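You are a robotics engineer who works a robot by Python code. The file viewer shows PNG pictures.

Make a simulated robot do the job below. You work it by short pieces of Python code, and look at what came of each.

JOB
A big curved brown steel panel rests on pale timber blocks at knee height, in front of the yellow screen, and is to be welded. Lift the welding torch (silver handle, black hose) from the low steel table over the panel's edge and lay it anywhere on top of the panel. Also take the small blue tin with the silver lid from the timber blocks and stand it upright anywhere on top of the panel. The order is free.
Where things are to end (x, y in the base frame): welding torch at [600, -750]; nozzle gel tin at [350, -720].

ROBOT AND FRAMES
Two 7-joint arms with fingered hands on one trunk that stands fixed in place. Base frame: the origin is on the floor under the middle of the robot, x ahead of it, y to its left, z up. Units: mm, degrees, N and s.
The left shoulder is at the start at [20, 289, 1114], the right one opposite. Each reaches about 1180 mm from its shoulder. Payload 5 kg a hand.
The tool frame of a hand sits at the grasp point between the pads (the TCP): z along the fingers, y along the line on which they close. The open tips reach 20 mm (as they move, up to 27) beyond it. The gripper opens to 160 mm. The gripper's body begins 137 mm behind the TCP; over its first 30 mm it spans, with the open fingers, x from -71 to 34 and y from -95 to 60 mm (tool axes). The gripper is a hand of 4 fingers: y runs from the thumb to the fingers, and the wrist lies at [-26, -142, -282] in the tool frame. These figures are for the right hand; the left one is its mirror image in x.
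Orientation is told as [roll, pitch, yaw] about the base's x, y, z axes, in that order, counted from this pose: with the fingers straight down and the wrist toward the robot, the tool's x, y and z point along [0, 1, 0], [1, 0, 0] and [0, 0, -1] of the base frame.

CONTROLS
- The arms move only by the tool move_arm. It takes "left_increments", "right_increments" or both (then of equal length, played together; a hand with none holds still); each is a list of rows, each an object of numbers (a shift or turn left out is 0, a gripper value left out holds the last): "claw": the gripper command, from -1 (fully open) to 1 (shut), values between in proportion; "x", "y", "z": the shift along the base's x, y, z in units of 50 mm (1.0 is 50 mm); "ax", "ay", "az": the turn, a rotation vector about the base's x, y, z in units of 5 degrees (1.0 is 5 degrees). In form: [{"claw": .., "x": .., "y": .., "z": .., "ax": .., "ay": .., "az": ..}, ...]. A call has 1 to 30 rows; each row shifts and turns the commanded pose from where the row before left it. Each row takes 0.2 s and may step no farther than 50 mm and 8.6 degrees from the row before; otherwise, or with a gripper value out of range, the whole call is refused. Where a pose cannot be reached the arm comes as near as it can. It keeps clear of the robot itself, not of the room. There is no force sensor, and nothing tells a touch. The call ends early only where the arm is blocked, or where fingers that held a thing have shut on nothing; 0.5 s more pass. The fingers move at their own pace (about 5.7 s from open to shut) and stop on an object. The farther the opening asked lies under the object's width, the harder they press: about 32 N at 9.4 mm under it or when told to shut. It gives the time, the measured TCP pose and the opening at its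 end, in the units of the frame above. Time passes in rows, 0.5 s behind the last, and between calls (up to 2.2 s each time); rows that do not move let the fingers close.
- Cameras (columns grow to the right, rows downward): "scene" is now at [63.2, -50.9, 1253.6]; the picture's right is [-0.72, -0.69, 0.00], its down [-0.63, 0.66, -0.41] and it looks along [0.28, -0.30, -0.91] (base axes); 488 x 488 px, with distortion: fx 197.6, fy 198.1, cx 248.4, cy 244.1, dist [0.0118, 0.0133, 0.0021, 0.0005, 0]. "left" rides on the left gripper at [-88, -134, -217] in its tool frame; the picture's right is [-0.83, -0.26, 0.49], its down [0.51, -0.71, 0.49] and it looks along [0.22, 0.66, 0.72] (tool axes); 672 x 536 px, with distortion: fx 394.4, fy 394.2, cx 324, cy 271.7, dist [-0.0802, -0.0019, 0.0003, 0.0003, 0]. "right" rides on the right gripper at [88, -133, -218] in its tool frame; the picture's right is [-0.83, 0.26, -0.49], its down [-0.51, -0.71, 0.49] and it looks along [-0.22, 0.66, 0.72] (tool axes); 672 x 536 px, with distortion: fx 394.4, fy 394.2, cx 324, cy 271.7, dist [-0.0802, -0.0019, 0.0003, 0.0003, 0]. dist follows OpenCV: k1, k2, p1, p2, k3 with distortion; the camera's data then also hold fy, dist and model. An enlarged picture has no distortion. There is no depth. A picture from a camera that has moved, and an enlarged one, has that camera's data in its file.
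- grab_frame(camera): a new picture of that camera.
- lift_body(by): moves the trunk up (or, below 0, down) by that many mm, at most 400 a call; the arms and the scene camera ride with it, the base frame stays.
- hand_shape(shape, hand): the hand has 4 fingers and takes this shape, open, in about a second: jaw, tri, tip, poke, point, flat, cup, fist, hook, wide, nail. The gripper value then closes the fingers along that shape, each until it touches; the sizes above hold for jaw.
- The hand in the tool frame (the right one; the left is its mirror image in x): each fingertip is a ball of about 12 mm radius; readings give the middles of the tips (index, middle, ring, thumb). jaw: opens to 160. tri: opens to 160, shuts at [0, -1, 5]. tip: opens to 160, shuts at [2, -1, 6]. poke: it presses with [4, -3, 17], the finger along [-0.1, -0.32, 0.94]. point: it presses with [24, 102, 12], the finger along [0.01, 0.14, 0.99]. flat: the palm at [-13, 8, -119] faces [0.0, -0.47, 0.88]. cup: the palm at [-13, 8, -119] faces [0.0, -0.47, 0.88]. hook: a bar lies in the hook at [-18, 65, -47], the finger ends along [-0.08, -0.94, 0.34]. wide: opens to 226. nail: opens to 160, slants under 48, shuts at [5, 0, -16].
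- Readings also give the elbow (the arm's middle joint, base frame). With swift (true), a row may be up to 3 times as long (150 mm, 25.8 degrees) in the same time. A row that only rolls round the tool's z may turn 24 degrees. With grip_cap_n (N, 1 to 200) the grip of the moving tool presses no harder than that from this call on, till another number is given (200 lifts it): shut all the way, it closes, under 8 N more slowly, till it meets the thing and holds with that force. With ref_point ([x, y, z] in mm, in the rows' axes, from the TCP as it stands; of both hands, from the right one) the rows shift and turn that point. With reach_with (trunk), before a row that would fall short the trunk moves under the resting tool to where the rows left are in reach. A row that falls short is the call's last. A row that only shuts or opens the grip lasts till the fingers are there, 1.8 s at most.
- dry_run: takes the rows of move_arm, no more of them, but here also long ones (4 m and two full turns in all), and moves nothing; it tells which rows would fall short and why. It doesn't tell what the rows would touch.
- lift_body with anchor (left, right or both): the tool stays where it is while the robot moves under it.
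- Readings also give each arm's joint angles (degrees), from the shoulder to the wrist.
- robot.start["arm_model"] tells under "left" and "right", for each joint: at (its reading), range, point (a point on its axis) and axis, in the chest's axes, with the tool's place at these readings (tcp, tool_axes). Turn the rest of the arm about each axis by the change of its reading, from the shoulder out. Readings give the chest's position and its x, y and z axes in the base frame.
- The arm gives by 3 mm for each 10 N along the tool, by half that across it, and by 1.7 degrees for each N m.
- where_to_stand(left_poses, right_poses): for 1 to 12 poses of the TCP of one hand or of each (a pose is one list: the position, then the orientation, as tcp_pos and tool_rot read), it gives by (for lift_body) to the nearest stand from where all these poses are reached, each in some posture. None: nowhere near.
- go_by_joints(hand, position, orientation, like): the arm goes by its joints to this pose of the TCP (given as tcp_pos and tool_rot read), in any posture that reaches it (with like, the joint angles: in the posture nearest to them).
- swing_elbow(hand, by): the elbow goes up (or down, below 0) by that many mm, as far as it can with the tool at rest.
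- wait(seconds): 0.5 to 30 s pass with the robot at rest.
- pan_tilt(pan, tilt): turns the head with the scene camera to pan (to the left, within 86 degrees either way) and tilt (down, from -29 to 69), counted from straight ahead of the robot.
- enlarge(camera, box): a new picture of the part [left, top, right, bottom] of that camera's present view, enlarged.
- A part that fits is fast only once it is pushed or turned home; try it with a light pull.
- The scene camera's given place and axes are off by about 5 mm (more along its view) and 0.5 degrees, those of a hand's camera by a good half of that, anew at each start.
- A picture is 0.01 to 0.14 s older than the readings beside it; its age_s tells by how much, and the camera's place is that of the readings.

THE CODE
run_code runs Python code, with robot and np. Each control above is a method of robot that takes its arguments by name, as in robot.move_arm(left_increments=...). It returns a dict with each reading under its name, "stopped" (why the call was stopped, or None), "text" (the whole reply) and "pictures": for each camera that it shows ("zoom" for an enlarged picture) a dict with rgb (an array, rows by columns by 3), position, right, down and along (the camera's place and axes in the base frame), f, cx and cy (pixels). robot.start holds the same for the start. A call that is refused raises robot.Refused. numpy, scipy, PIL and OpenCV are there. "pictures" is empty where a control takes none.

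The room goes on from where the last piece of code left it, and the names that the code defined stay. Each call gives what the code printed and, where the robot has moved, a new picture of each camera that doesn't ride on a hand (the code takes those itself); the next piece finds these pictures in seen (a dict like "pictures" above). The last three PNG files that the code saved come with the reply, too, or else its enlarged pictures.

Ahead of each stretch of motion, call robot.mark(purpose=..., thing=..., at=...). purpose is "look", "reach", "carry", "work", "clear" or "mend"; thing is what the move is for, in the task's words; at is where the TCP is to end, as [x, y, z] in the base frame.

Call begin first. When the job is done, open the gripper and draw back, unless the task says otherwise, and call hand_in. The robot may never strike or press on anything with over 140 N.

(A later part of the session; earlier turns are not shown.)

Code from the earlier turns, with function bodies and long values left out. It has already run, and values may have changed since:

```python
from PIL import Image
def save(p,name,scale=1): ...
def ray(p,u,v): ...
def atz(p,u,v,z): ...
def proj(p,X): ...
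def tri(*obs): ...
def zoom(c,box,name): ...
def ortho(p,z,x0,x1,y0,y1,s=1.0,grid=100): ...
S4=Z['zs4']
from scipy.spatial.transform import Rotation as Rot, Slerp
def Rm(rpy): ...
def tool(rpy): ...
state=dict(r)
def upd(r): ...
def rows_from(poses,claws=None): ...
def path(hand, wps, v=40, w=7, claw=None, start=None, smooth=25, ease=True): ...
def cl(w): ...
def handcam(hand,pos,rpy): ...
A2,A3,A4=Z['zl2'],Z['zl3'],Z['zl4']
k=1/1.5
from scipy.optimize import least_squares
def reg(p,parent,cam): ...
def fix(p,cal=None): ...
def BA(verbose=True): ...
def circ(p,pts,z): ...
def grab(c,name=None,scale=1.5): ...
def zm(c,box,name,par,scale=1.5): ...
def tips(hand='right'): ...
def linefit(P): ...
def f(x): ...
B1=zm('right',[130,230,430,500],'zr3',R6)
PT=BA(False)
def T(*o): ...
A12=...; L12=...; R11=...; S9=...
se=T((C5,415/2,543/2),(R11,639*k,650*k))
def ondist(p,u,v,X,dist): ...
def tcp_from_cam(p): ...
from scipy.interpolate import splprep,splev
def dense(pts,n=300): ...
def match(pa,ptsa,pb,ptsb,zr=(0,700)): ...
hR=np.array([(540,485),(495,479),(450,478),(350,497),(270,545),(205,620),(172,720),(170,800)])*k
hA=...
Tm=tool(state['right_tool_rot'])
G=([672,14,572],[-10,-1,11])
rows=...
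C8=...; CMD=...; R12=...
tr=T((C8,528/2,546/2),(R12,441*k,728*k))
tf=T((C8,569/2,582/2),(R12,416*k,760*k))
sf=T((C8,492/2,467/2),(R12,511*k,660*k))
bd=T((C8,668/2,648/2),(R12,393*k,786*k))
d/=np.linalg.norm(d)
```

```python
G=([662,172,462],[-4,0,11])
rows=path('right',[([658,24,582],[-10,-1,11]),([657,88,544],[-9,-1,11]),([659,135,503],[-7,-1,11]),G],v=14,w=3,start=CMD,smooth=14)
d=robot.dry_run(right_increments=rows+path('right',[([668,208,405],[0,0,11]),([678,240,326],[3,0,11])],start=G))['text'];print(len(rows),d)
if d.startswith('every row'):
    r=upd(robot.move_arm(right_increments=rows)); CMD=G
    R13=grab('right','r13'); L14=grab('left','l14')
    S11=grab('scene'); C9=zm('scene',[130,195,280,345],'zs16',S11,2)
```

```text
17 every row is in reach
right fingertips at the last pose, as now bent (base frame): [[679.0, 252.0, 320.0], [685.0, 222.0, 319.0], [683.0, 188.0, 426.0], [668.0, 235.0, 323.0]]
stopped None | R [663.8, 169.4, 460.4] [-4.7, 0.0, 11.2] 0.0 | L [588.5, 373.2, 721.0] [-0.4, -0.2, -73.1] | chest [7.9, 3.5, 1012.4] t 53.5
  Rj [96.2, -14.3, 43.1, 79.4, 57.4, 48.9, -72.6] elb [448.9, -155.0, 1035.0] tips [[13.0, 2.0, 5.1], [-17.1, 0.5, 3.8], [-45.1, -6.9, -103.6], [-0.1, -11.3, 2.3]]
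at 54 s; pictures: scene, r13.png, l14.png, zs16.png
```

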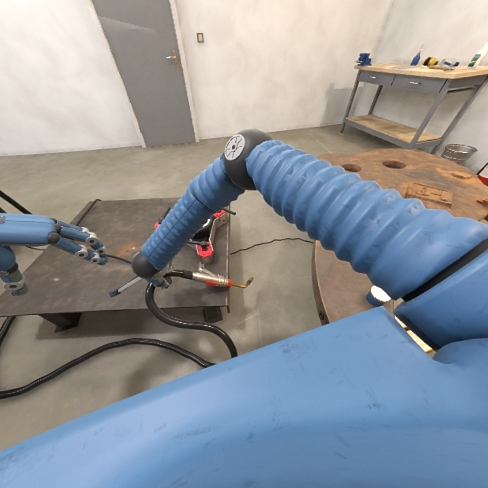

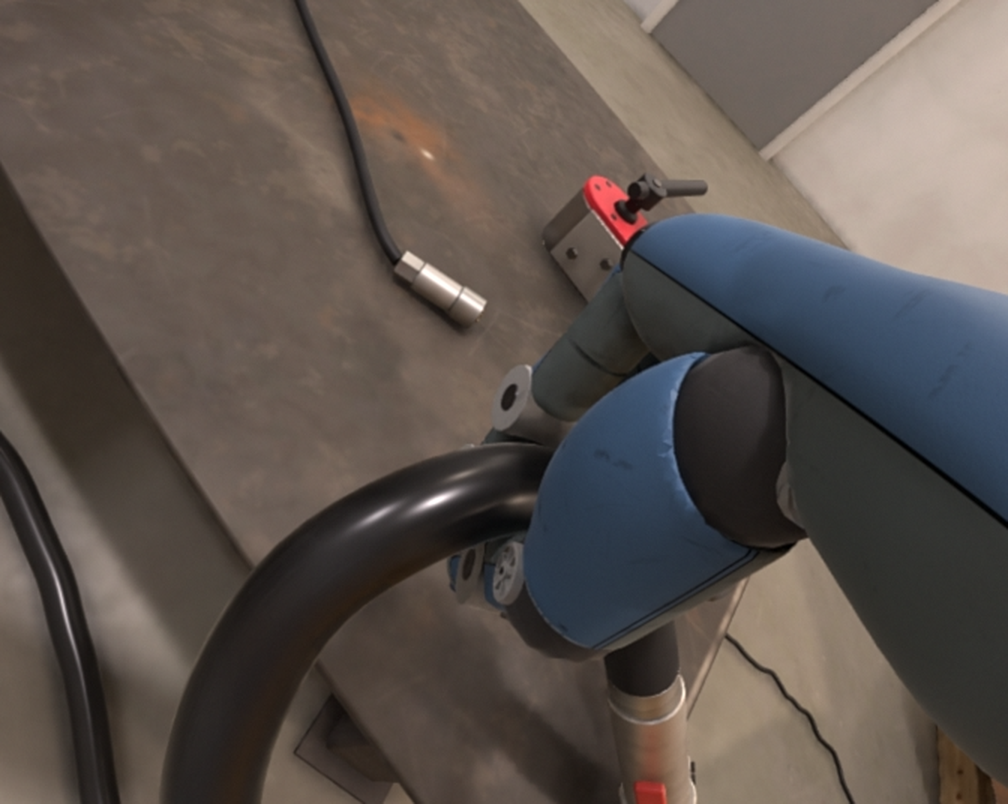

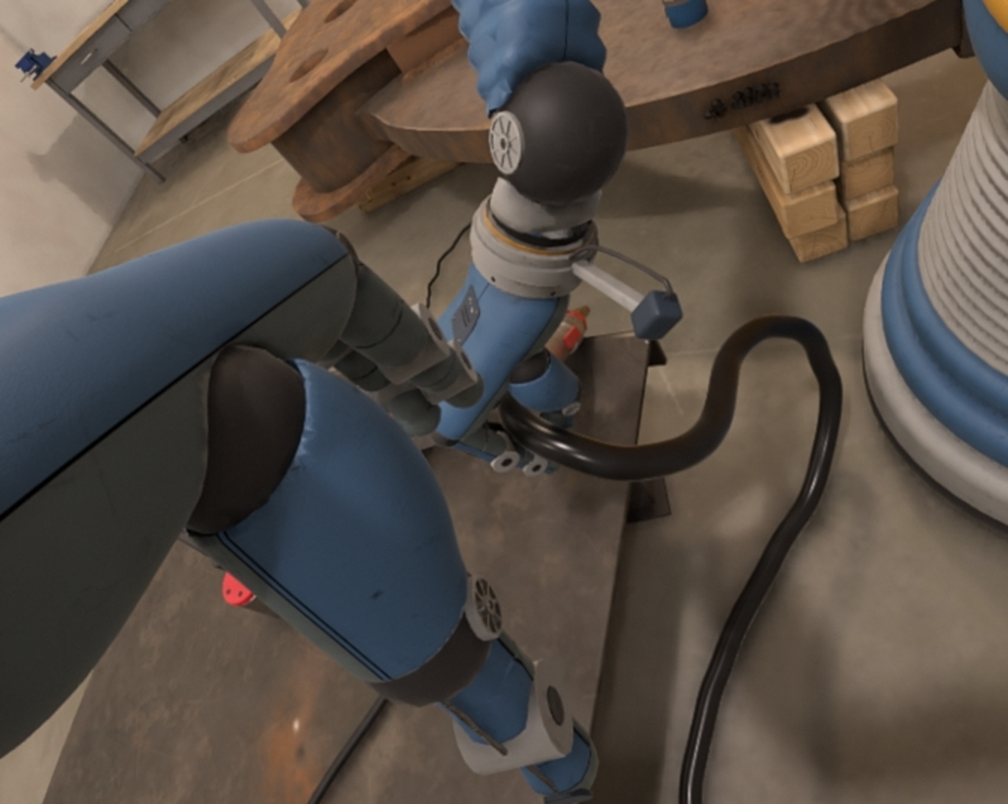

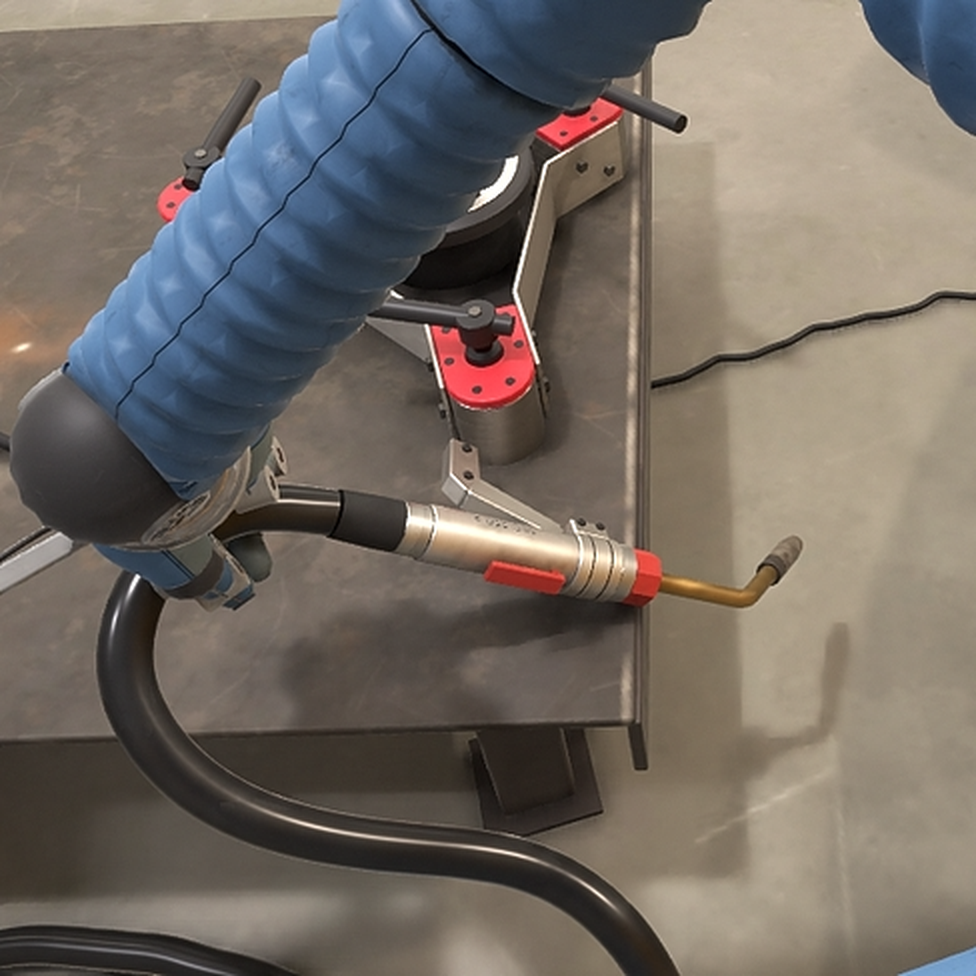

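```python
G=([705,252,327],[5,0,14])
rows=path('right',[([672,213,405],[0,0,11]),G],v=14,w=3,start=CMD,smooth=14)
d=robot.dry_run(right_increments=rows)['text'];print(len(rows),d)
if d.startswith('every row'):
    r=upd(robot.move_arm(right_increments=rows)); CMD=G
    R14=grab('right','r14'); L15=grab('left','l15')
    S12=grab('scene'); C10=zm('scene',[130,195,280,345],'zs17',S12,2)
```

```text
13 every row is in reach
right fingertips at the last pose, as now bent (base frame): [[705.0, 264.0, 322.0], [711.0, 234.0, 320.0], [713.0, 196.0, 426.0], [696.0, 247.0, 324.0]]
stopped None | R [709.2, 244.9, 328.8] [0.7, -0.8, 13.2] 0.0 | L [588.4, 373.1, 721.3] [-0.4, -0.2, -73.1] | chest [7.1, 4.6, 1014.7] t 56.7
  Rj [71.1, -20.7, 46.3, 43.0, 54.0, 38.1, -89.8] elb [398.3, -108.4, 860.0] tips [[15.3, 6.7, 6.8], [-17.1, 0.5, 3.8], [-44.1, -7.5, -106.4], [1.3, -9.9, 2.2]]
at 57 s; pictures: scene, r14.png, l15.png, zs17.png
```

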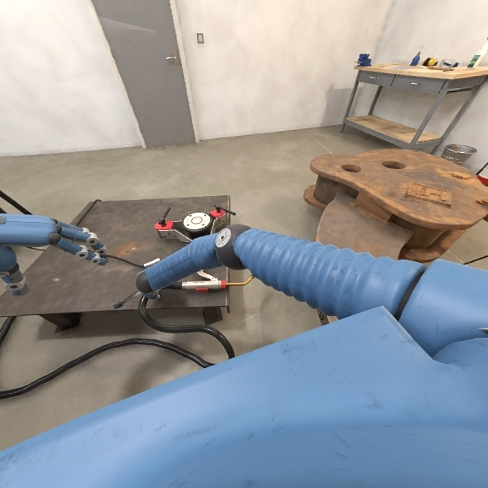

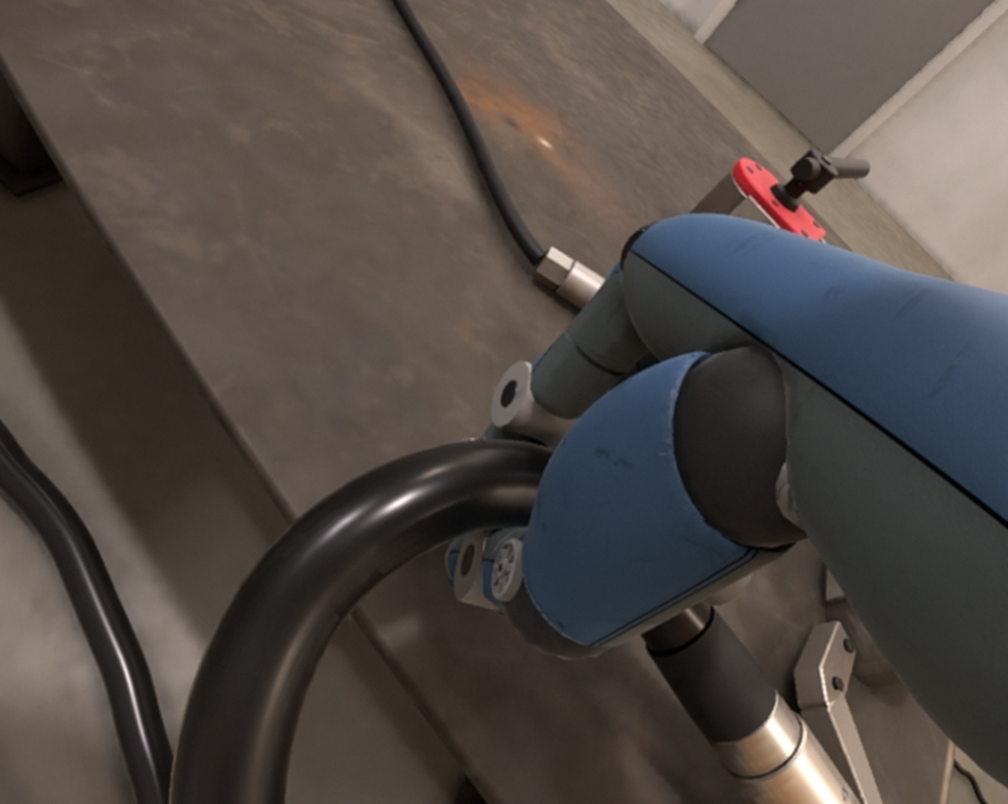

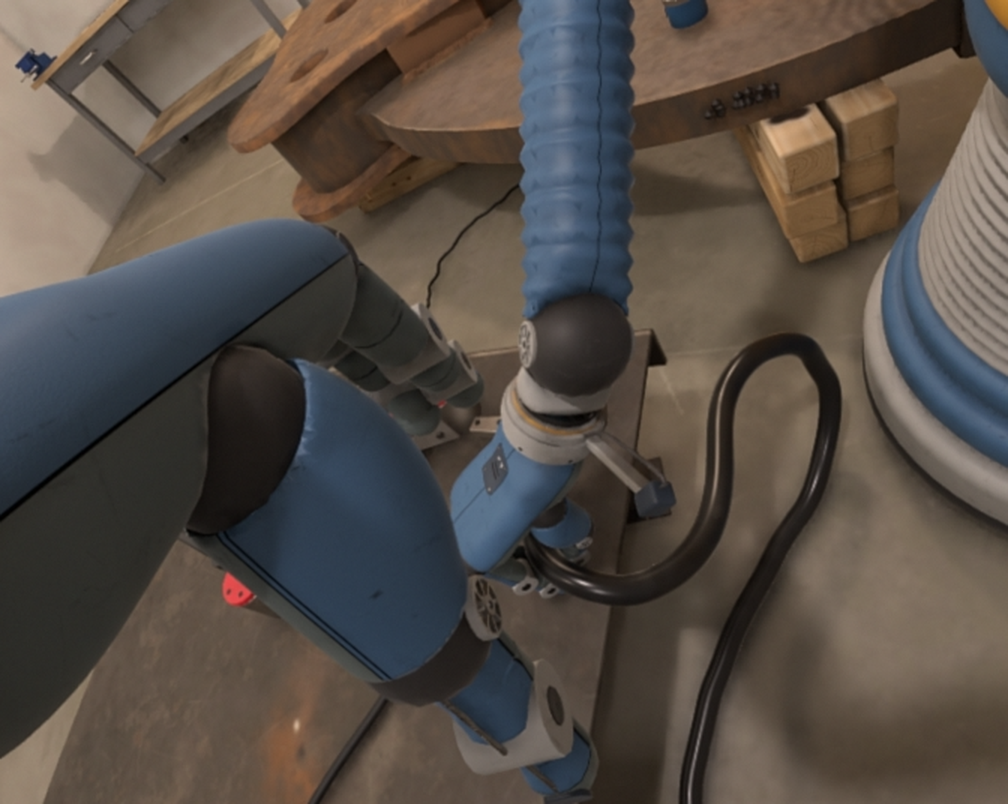

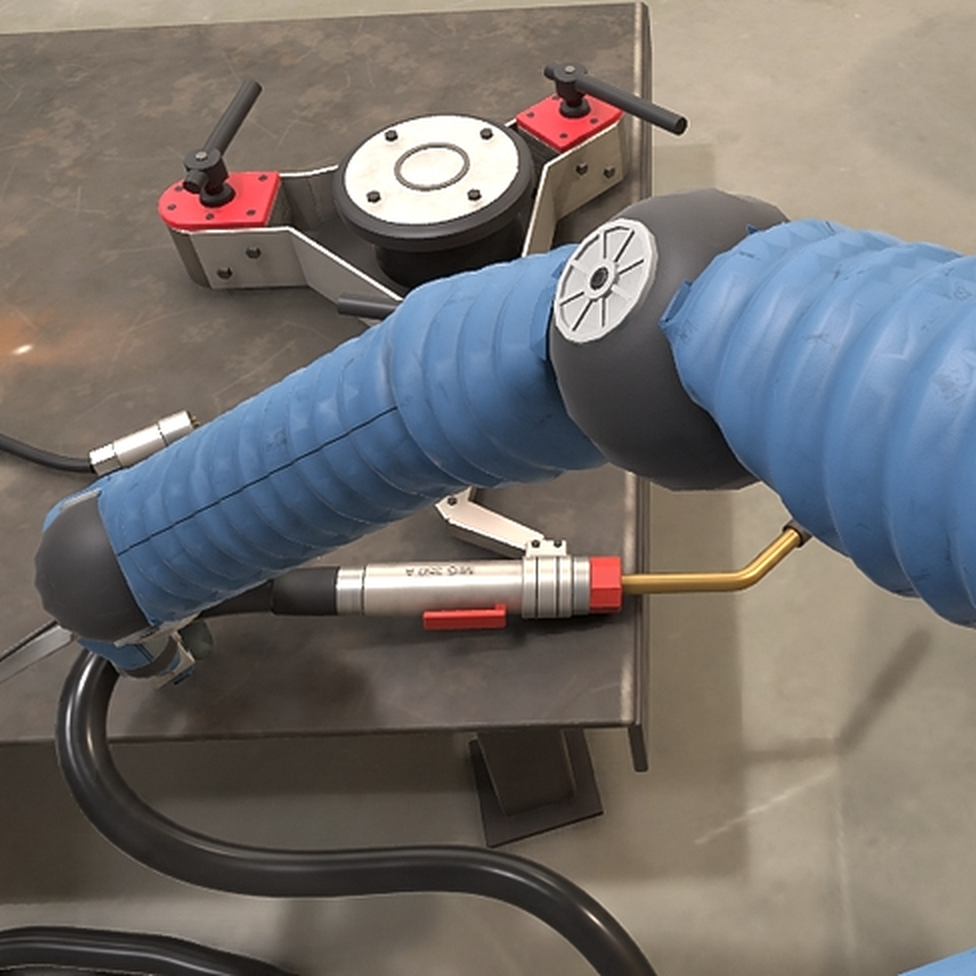

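```python
G=([698,215,425],[6,0,6])
rows=[dict(claw=cl(62))]+path('right',[([703,243,375],[5,0,12]),G],v=25,w=3,start=CMD,smooth=14)
r=upd(robot.move_arm(right_increments=rows)); CMD=G
R15=grab('right','r15'); L16=grab('left','l16')
S13=grab('scene'); C11=zm('scene',[130,195,280,345],'zs18',S13,2)
```

```text
stopped None | R [698.8, 213.7, 424.1] [5.9, -0.4, 6.1] 61.6 | L [588.4, 373.3, 721.2] [-0.4, -0.3, -73.1] | chest [9.1, 4.2, 1012.0] t 59.8
  Rj [84.4, -11.0, 51.1, 67.8, 50.0, 46.0, -72.9] elb [450.8, -177.2, 949.7] tips [[14.8, 42.9, 5.7], [-15.6, 42.9, 7.9], [-44.5, -10.9, -87.1], [0.3, -44.6, 3.8]]
at 60 s; pictures: scene, r15.png, l16.png, zs18.png
```

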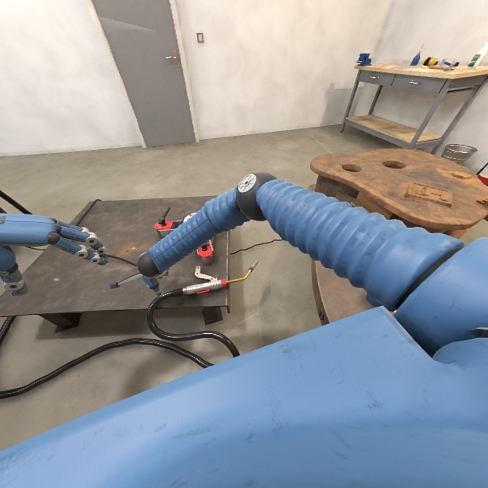

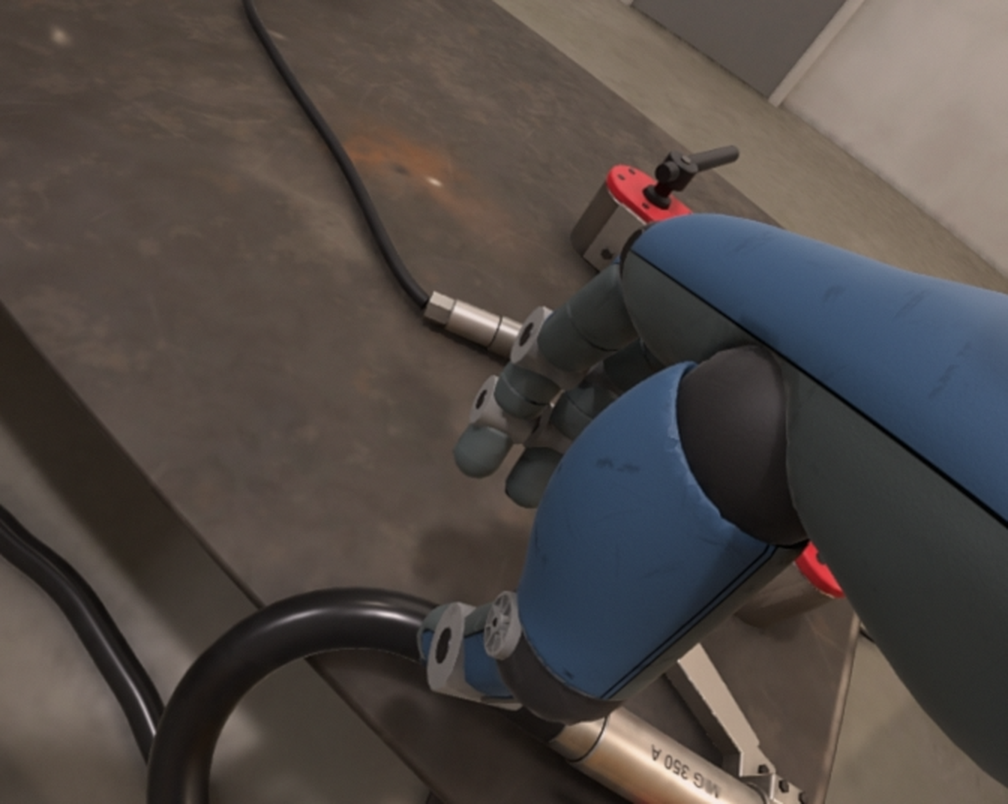

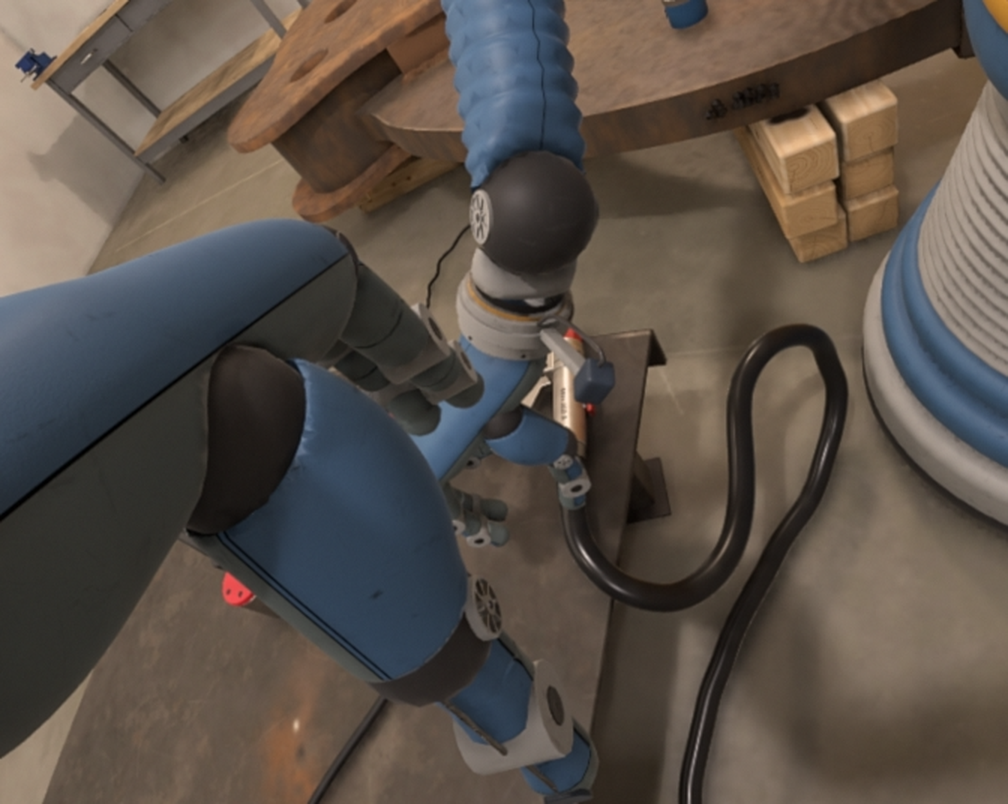

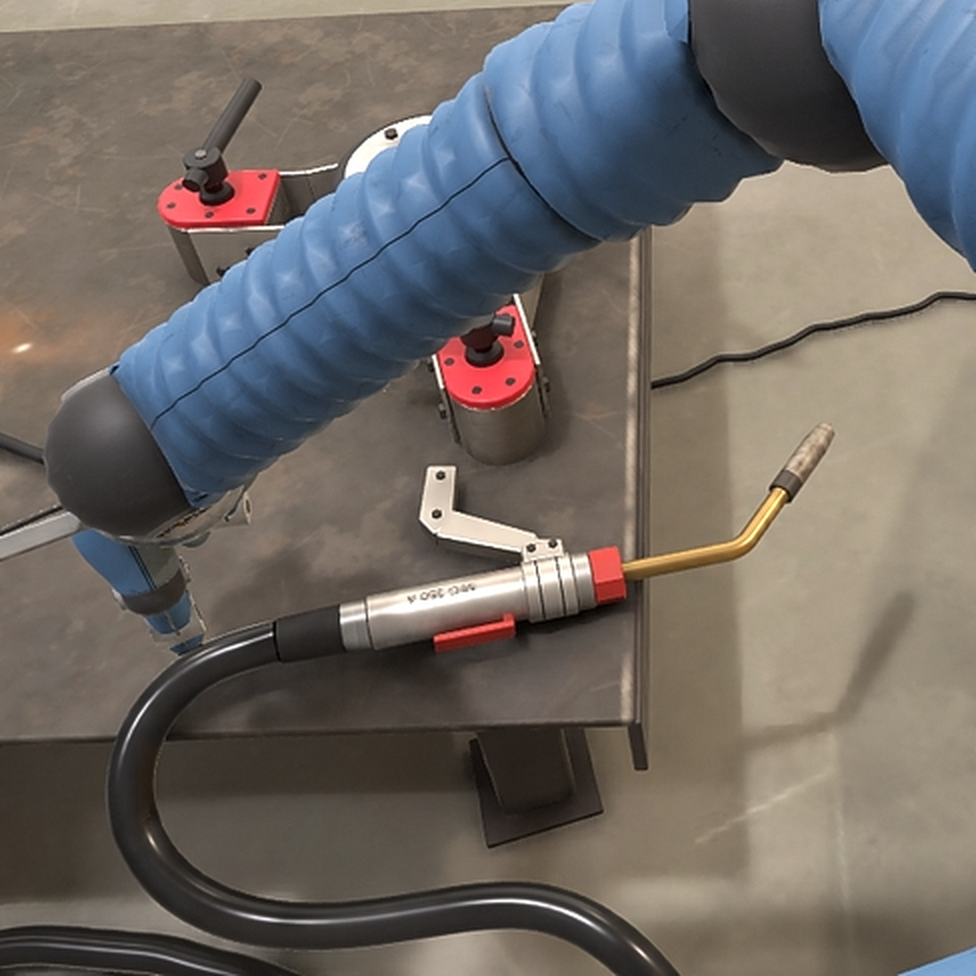

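```python
def torchR(yaw,pitch,roll):
    # columns s,l,u ; yaw about z, pitch nose-down, roll bracket-down
    return Rot.from_euler('ZXY',[yaw,pitch,roll],degrees=True).as_matrix()@np.array([[0,-1,0],[1,0,0],[0,0,1.]]).T
se0=T((B1,192*k,328*k),(S4,279/2,508/2),(A3,595*k,757*k)); sf0=T((B1,350*k,410*k),(S4,347/2,480/2),(A3,557*k,648*k))
print(se0,sf0,PT['bend'])
d=PT['bend']-se0[0]; d/=np.linalg.norm(d); yaw0=np.degrees(np.arctan2(d[0],-d[1])); pit0=np.degrees(np.arcsin(-d[2])); O0=se0[0]+d*(43-se0[0][1])/d[1]
print(yaw0,pit0,O0)
M0=torchR(yaw0,pit0,2)
MOD={n:M0.T@(PT[n]-O0) for n in('b1','b2','b3','b4','A','tip','bend')}; MOD['se']=M0.T@(se0[0]-O0); MOD['sf']=M0.T@(sf0[0]-O0); MOD['tr']=M0.T@(np.array([709.6,16.7,329.1])-O0)
print({n:v.round(1).tolist() for n,v in MOD.items()})
def fitpose(obs,x0):
    rs=[(MOD[n],*ray(fix(p),u,v)) for n,p,u,v in obs]
    def f(x):
        M=torchR(*x[3:]);o_=[]
        for m,o,r_ in rs:
            d=x[:3]+M@m-o; o_.append((d/np.linalg.norm(d)-r_)*600)
        return np.concatenate(o_)
    s=least_squares(f,x0); print('pose',s.x.round(1),'res',np.linalg.norm(s.fun.reshape(-1,3),axis=1).round(1)); return s.x
B2=zm('right',[340,400,560,536],'zr4',R15); C12=zm('scene',[165,250,265,310],'zs19',S13,2); A15=zm('left',[340,210,430,320],'zl15',L16)
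```

```text
(array([714.5, 130.7, 337.6]), [1.1, 1.7, 1.2]) (array([723.5,  85.2, 337.3]), [0.9, 0.6, 0.4]) [ 797.55933961 -215.45152909  315.11386953]
13.493068341027675 3.614419852308991 [735.54368599  43.         331.90297579]
{'b1': [39.8, 133.8, 0.2], 'b2': [33.3, 93.7, -0.8], 'b3': [101.5, 22.3, 23.8], 'b4': [118.5, 22.2, 23.7], 'A': [9.3, -1.1, 19.9], 'tip': [376.3, 107.2, 2.8], 'bend': [266.3, 0.0, 0.0], 'se': [-90.4, 0.0, 0.0], 'sf': [-44.1, -2.0, 2.6], 'tr': [19.7, -31.3, -2.7]}
at 60 s; pictures: zr4.png, zs19.png, zl15.png
```

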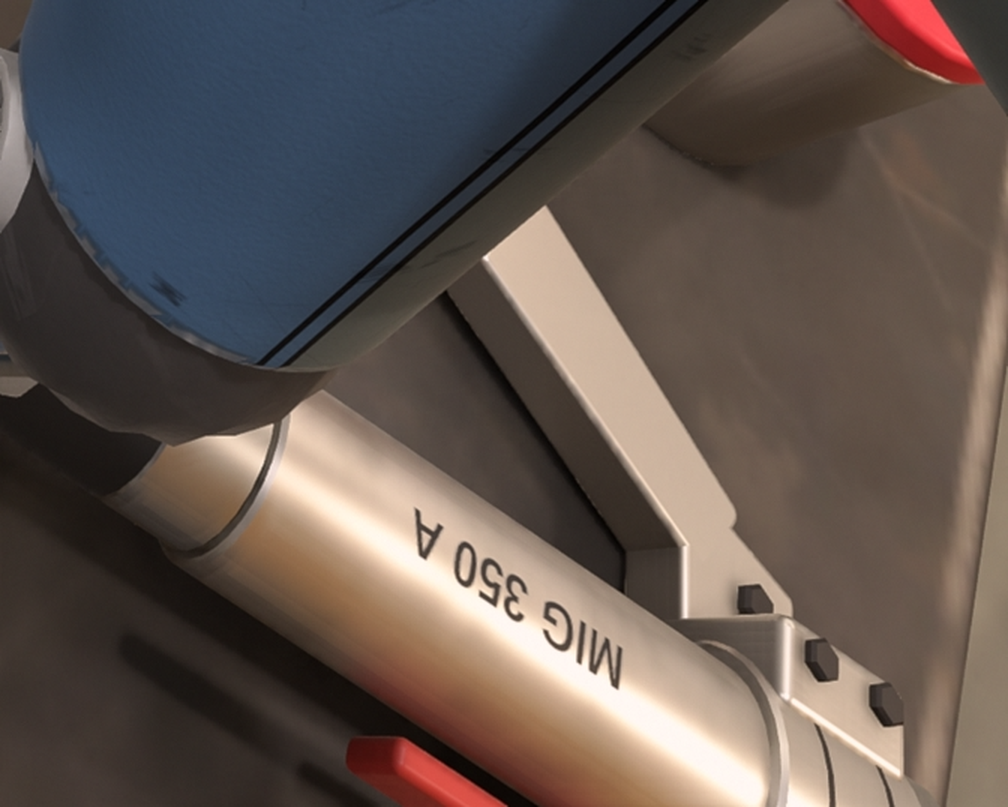

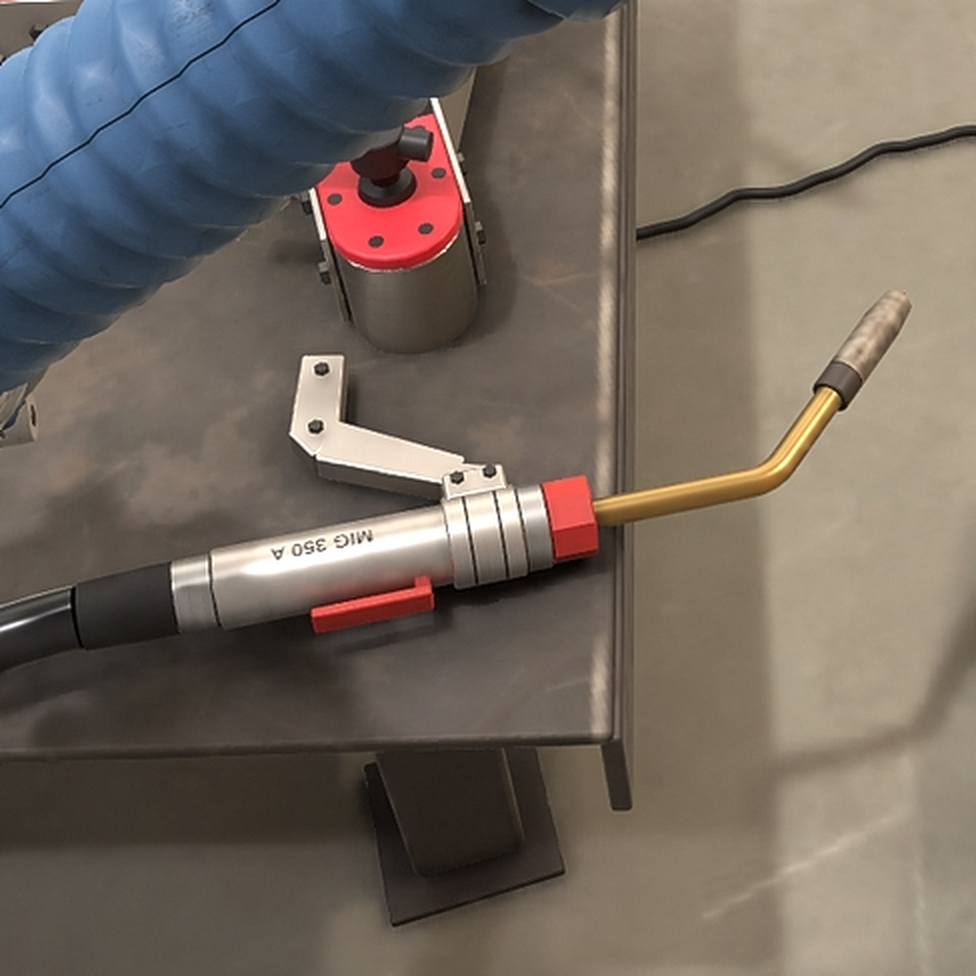

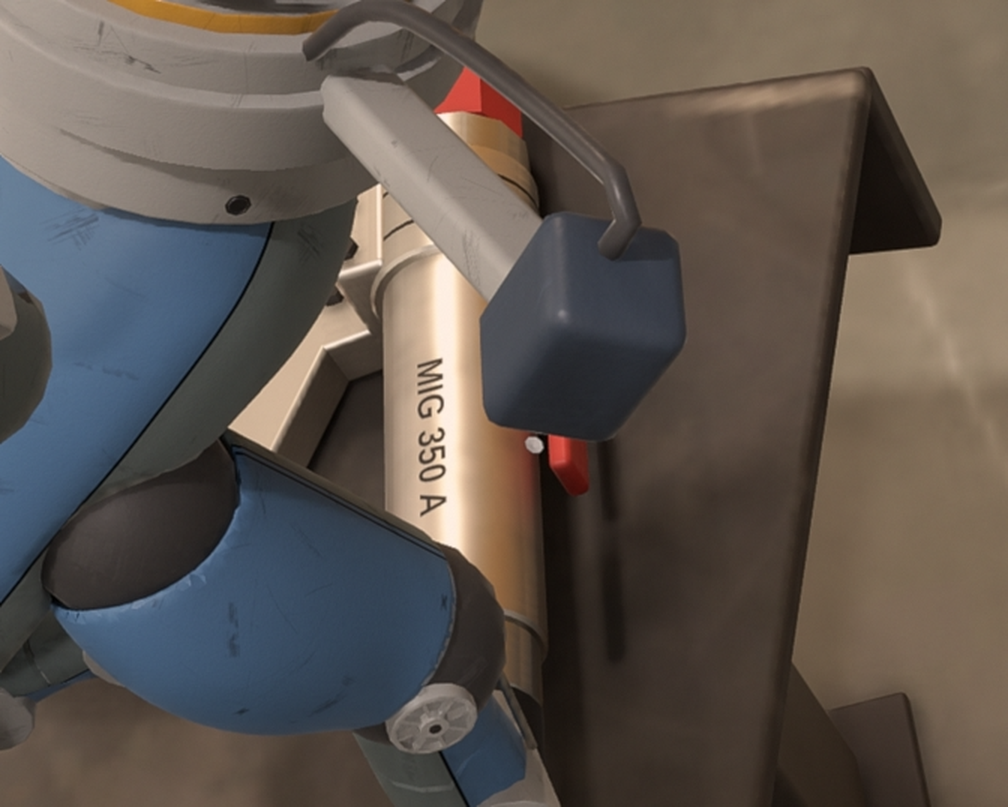

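```python
obs=[('b1',C12,321/2,368/2),('b2',C12,316/2,426/2),('b3',C12,458/2,477/2),('b4',C12,489/2,470/2),('A',C12,278/2,553/2),('tip',C12,900/2,293/2),('bend',C12,773/2,476/2),('se',C12,78/2,617/2),('sf',C12,174/2,598/2),('tr',C12,313/2,620/2),
('A',B2,427*k,534*k),('b3',B2,826*k,660*k),('b4',B2,890*k,704*k),('tr',B2,365*k,755*k),('A',A15,432*k,505*k),('tr',A15,568*k,474*k)]
X1=fitpose(obs,[660,55,325,3,0,0]); M1=torchR(*X1[3:]); O1=X1[:3]
def toT(X): return (M1.T@(np.array(X)-O1)).round(1)
c=T((B2,686*k,545*k),(A15,327*k,349*k)); print('inner corner top',c,toT(c[0]))
c2=T((B2,626*k,549*k),(A15,349*k,380*k)); print('inner corner bottom',c2,toT(c2[0]))
zt=c[0][2]
for p,u,v in[(B2,485*k,260*k),(A15,275*k,447*k),(C12,317/2,458/2),(C12,291/2,433/2),(C12,380/2,471/2)]: print(toT(atz(fix(p),u,v,zt)))
print('A',T((C12,278/2,553/2),(B2,427*k,534*k),(A15,432*k,505*k)))
sil=[(A15,np.array([(384,340),(387,505),(541,470),(546,640)])*k),(C12,np.array([(214,549),(330,526),(440,504),(222,629),(300,614),(445,586)])/2),(B2,np.array([(330,393),(500,503),(670,614),(170,561),(350,686),(480,777)])*k)]
rays=[ray(fix(p),u,v) for p,pts in sil for u,v in pts]
s=least_squares(f,[660,325,-.05,0,22]);print(np.round(s.x,3).tolist(),np.round(s.fun,1))
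ims=[ortho(fix(p),323,580,820,-120,160,0.6,50) for p in (B2,C12,A15)]
Image.fromarray(np.hstack(ims)).save('o1.png')
```

```text
pose [683.8  75.7 333.8  -2.2   3.2   2.1] res [0.6 0.4 0.6 0.3 0.5 1.3 0.6 0.5 0.4 1.5 0.9 1.2 1.  0.9 1.4 3. ]
inner corner top (array([727.9, -28.6, 310.3]), [0.4, 0.4]) [103.8  48.6 -15.9]
inner corner bottom (array([736. , -42.7, 274.7]), [0.0, 0.0]) [119.5  58.5 -50.3]
[ 42.4  82.2 -18.1]
[ 73.9  66.1 -16.9]
[ 31.3  86.8 -18.6]
[ 19.1 107.8 -18.5]
[ 63.5  68.6 -17.4]
A (array([683.8,  66. , 353. ]), [0.1, 0.9, 0.8])
[675.318, 343.818, -0.401, 0.753, 16.941] [ -6.5  10.5  -6.4 -10.4  -0.4   1.9   4.4   4.3   4.4   4.7  11.5   6.1
  -3.3 -14.   -8.9   2.    7.5]
at 60 s; pictures: o1.png
```

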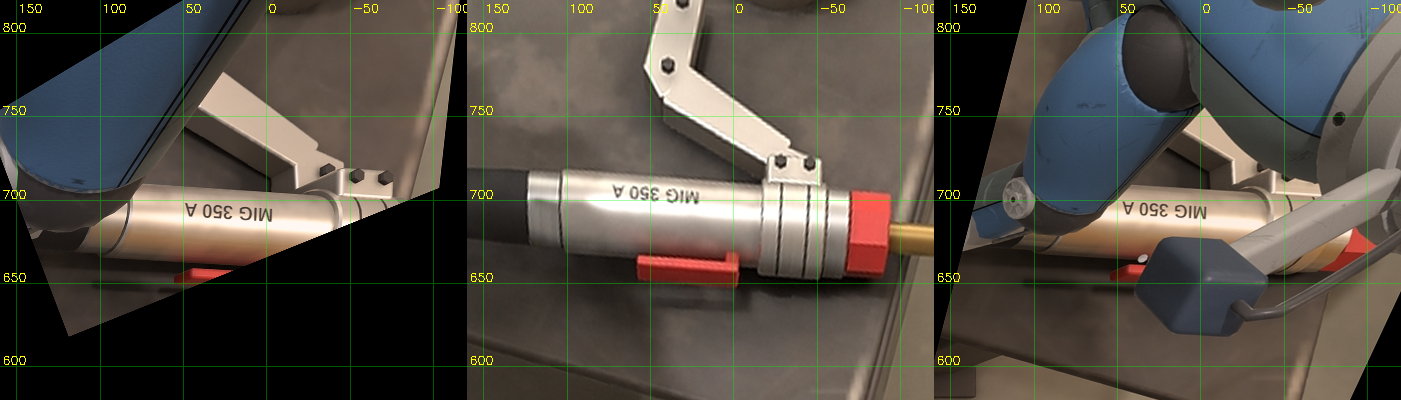

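```python
robot.mark(purpose="mend",thing="welding torch",at=[682,81,325])
r=upd(robot.hand_shape(shape='jaw',hand='right'))
G=([682,78,385],[9,0,-2])
rows=path('right',[([684,95,415],[9,0,-2]),G],v=18,w=3,start=CMD,smooth=18,claw=cl(60))
r=upd(robot.move_arm(right_increments=rows)); CMD=G
R16=grab('right','r16'); L17=grab('left'); A16=zm('left',[300,190,450,330],'zl16',L17)
print(tips().round(1),[toT(t).tolist() for t in tips()])
```

```text
stopped None | R [698.7, 213.6, 423.9] [5.8, 0.0, 6.2] 152.6 | L [588.4, 373.2, 721.1] [-0.4, -0.2, -73.1] | chest [9.2, 4.2, 1012.0] t 60.7
  Rj [84.5, -11.1, 51.1, 67.5, 50.7, 46.0, -73.6] elb [450.8, -177.2, 949.7] tips [[9.3, 88.6, 6.3], [-18.7, 90.2, 6.7], [-48.6, 79.6, 2.6], [0.1, -92.2, 3.2]]
stopped None | R [683.2, 77.8, 384.1] [8.8, -0.1, -1.9] 59.5 | L [588.4, 373.2, 721.2] [-0.4, -0.3, -73.1] | chest [7.5, 3.5, 1012.7] t 63.6
  Rj [83.7, 3.1, 48.3, 82.9, 35.6, 48.5, -55.9] elb [462.3, -287.0, 943.0] tips [[9.8, 41.7, 5.7], [-18.6, 42.4, 6.9], [-47.8, 42.5, 0.3], [-0.5, -44.4, 5.1]]
[[725.2  87.  380. ]
 [725.   59.1 374.5]
 [724.1  29.2 376.6]
 [638.8  79.6 378.9]] [[-15.4, 39.3, 47.0], [12.8, 40.3, 43.0], [42.5, 40.4, 46.8], [-4.7, -46.7, 43.3]]
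at 64 s; pictures: scene, r16.png, zl16.png
```

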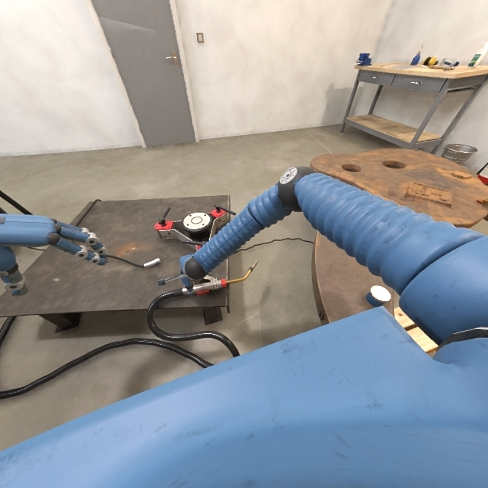

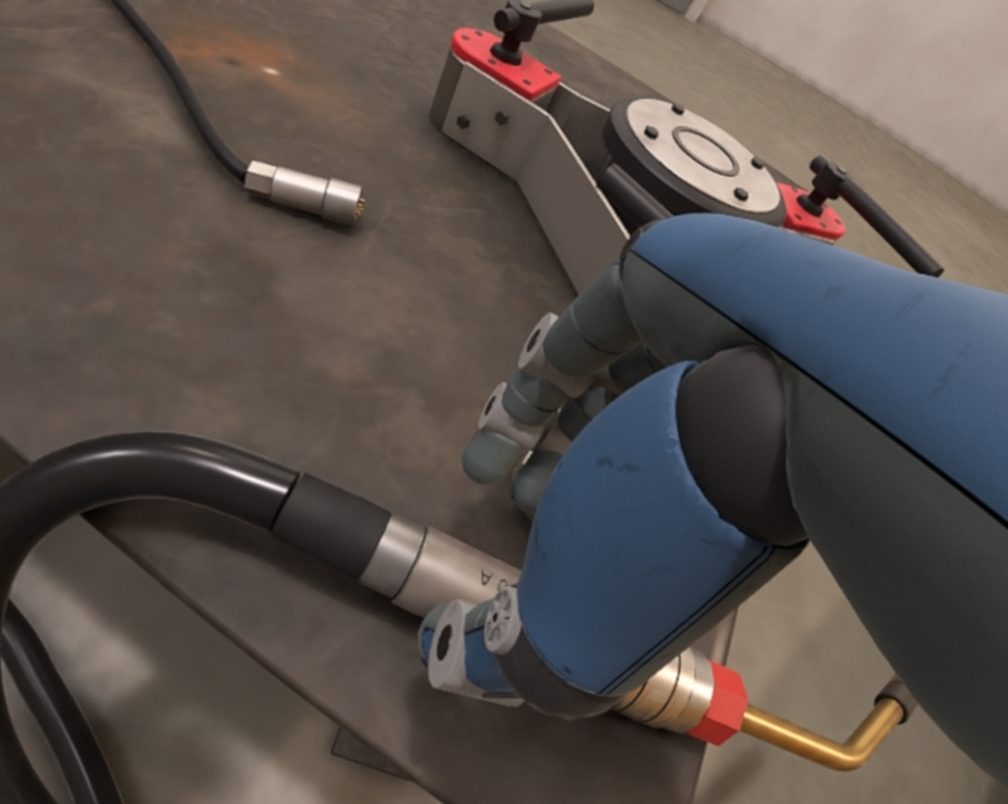

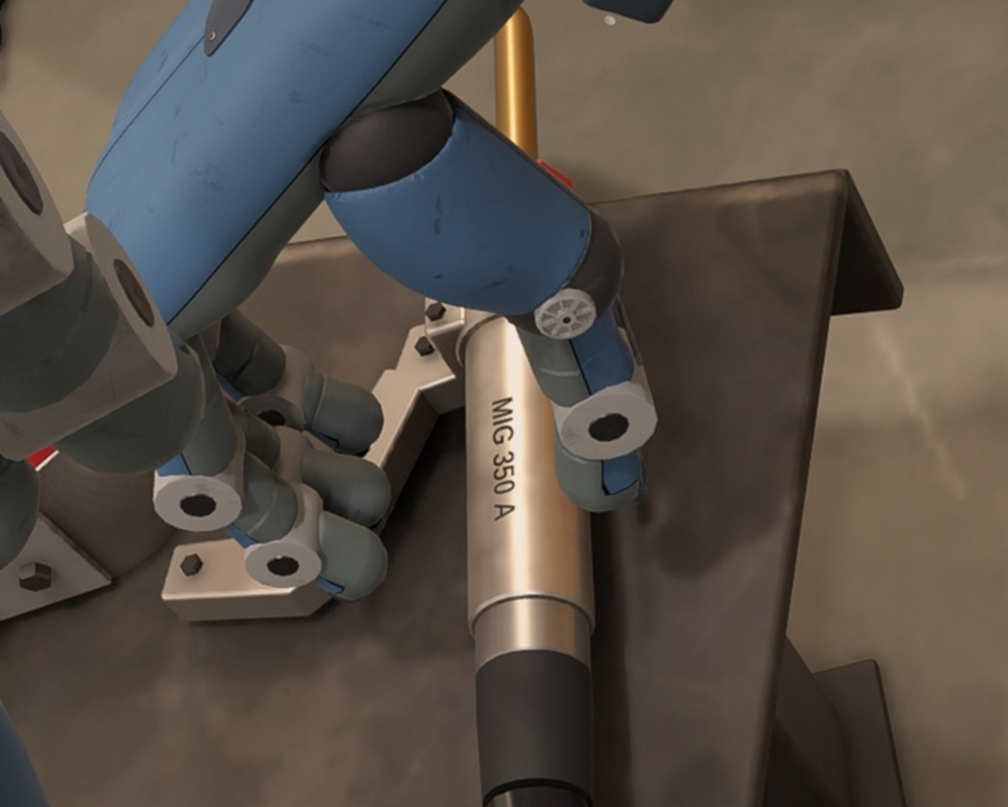

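```python
print('tips in A16',(proj(fix(A16),tips())*1.5).round().tolist())
print('A,b3,b1',(proj(fix(A16),[O1+M1@MOD[n] for n in('A','b3','b1')])*1.5).round().tolist(),'seen (504,512),(435,310),(191,564)')
print('A,bend in R16',(proj(fix(R16),[O1+M1@MOD[n] for n in('A','bend','sf')])*1.5).round().tolist(),'seen (486,577),(848,758),(376,547)')
G=([682,79,326],[9,0,-2])
r=upd(robot.move_arm(right_increments=path('right',[G],v=15,start=CMD))); CMD=G
R17=grab('right','r17'); L18=grab('left'); A17=zm('left',[300,190,450,330],'zl17',L18)
print(tips().round(1),[toT(t).tolist() for t in tips()])
```

```text
tips in A16 [[360.0, 560.0], [364.0, 497.0], [360.0, 420.0], [612.0, 468.0]]
A,b3,b1 [[508.0, 509.0], [438.0, 311.0], [196.0, 565.0]] seen (504,512),(435,310),(191,564)
A,bend in R16 [[486.0, 581.0], [850.0, 760.0], [373.0, 548.0]] seen (486,577),(848,758),(376,547)
stopped None | R [683.2, 76.9, 325.3] [8.8, -0.1, -1.8] 59.3 | L [588.3, 373.3, 721.2] [-0.4, -0.2, -73.1] | chest [7.3, 3.6, 1012.7] t 65.2
  Rj [77.6, 1.1, 47.1, 75.5, 32.1, 46.0, -55.1] elb [450.7, -272.2, 895.3] tips [[9.8, 41.7, 5.7], [-18.6, 42.4, 6.9], [-48.4, 42.2, -0.4], [-0.5, -44.4, 5.1]]
[[725.2  86.1 321.2]
 [725.1  58.3 315.7]
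 [723.9  27.7 318.4]
 [638.8  78.6 320.1]] [[-11.2, 41.5, -11.7], [16.9, 42.5, -15.6], [47.3, 42.3, -11.2], [-0.4, -44.5, -15.3]]
at 65 s; pictures: scene, r17.png, zl17.png
```

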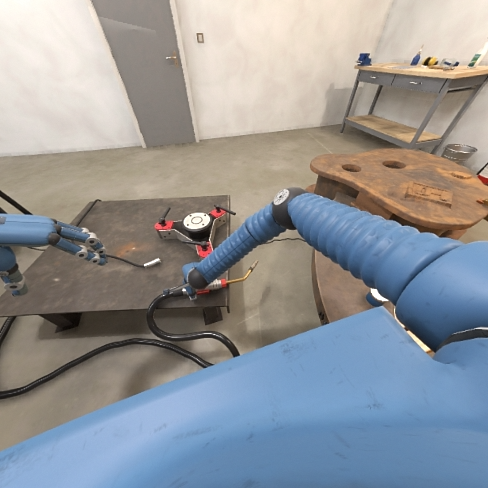

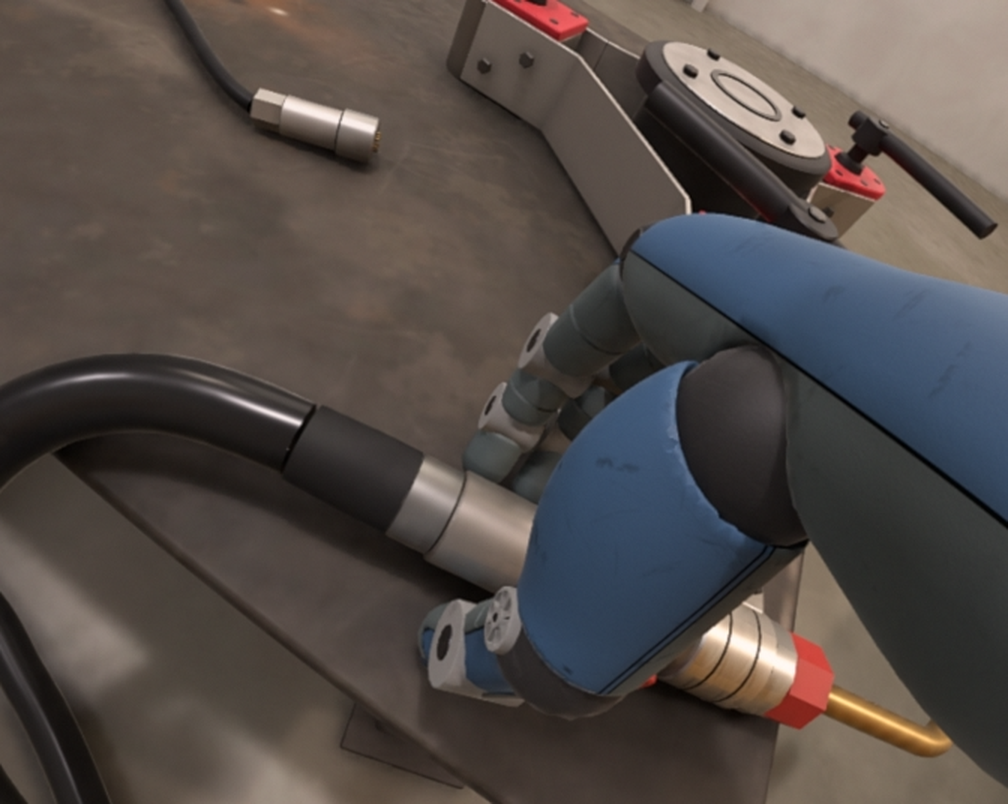

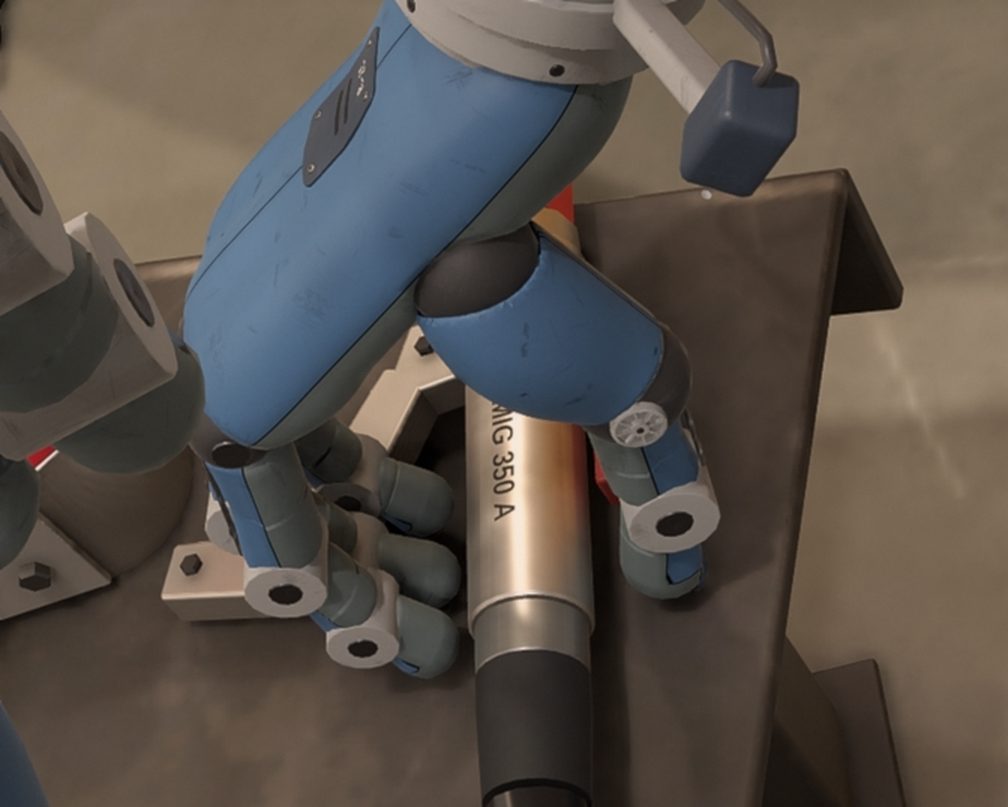

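```python
r=upd(robot.move_arm(right_increments=[dict(claw=1.0)]))
R18=grab('right','r18'); L19=grab('left'); A18=zm('left',[300,190,450,330],'zl18',L19)
S14=grab('scene'); C13=zm('scene',[165,250,265,310],'zs20',S14,2)
```

```text
stopped None | R [681.5, 76.6, 322.2] [8.8, 0.1, -1.5] 28.2 | L [588.4, 373.2, 721.2] [-0.4, -0.2, -73.1] | chest [7.5, 3.6, 1012.7] t 67.2
  Rj [77.5, 1.2, 47.0, 75.4, 32.1, 45.5, -55.3] elb [450.7, -273.6, 895.2] tips [[11.0, 25.6, 5.4], [-19.4, 25.0, 6.6], [-48.1, 26.5, 0.6], [0.7, -27.8, 4.1]]
at 67 s; pictures: scene, r18.png, zl18.png, zs20.png
```

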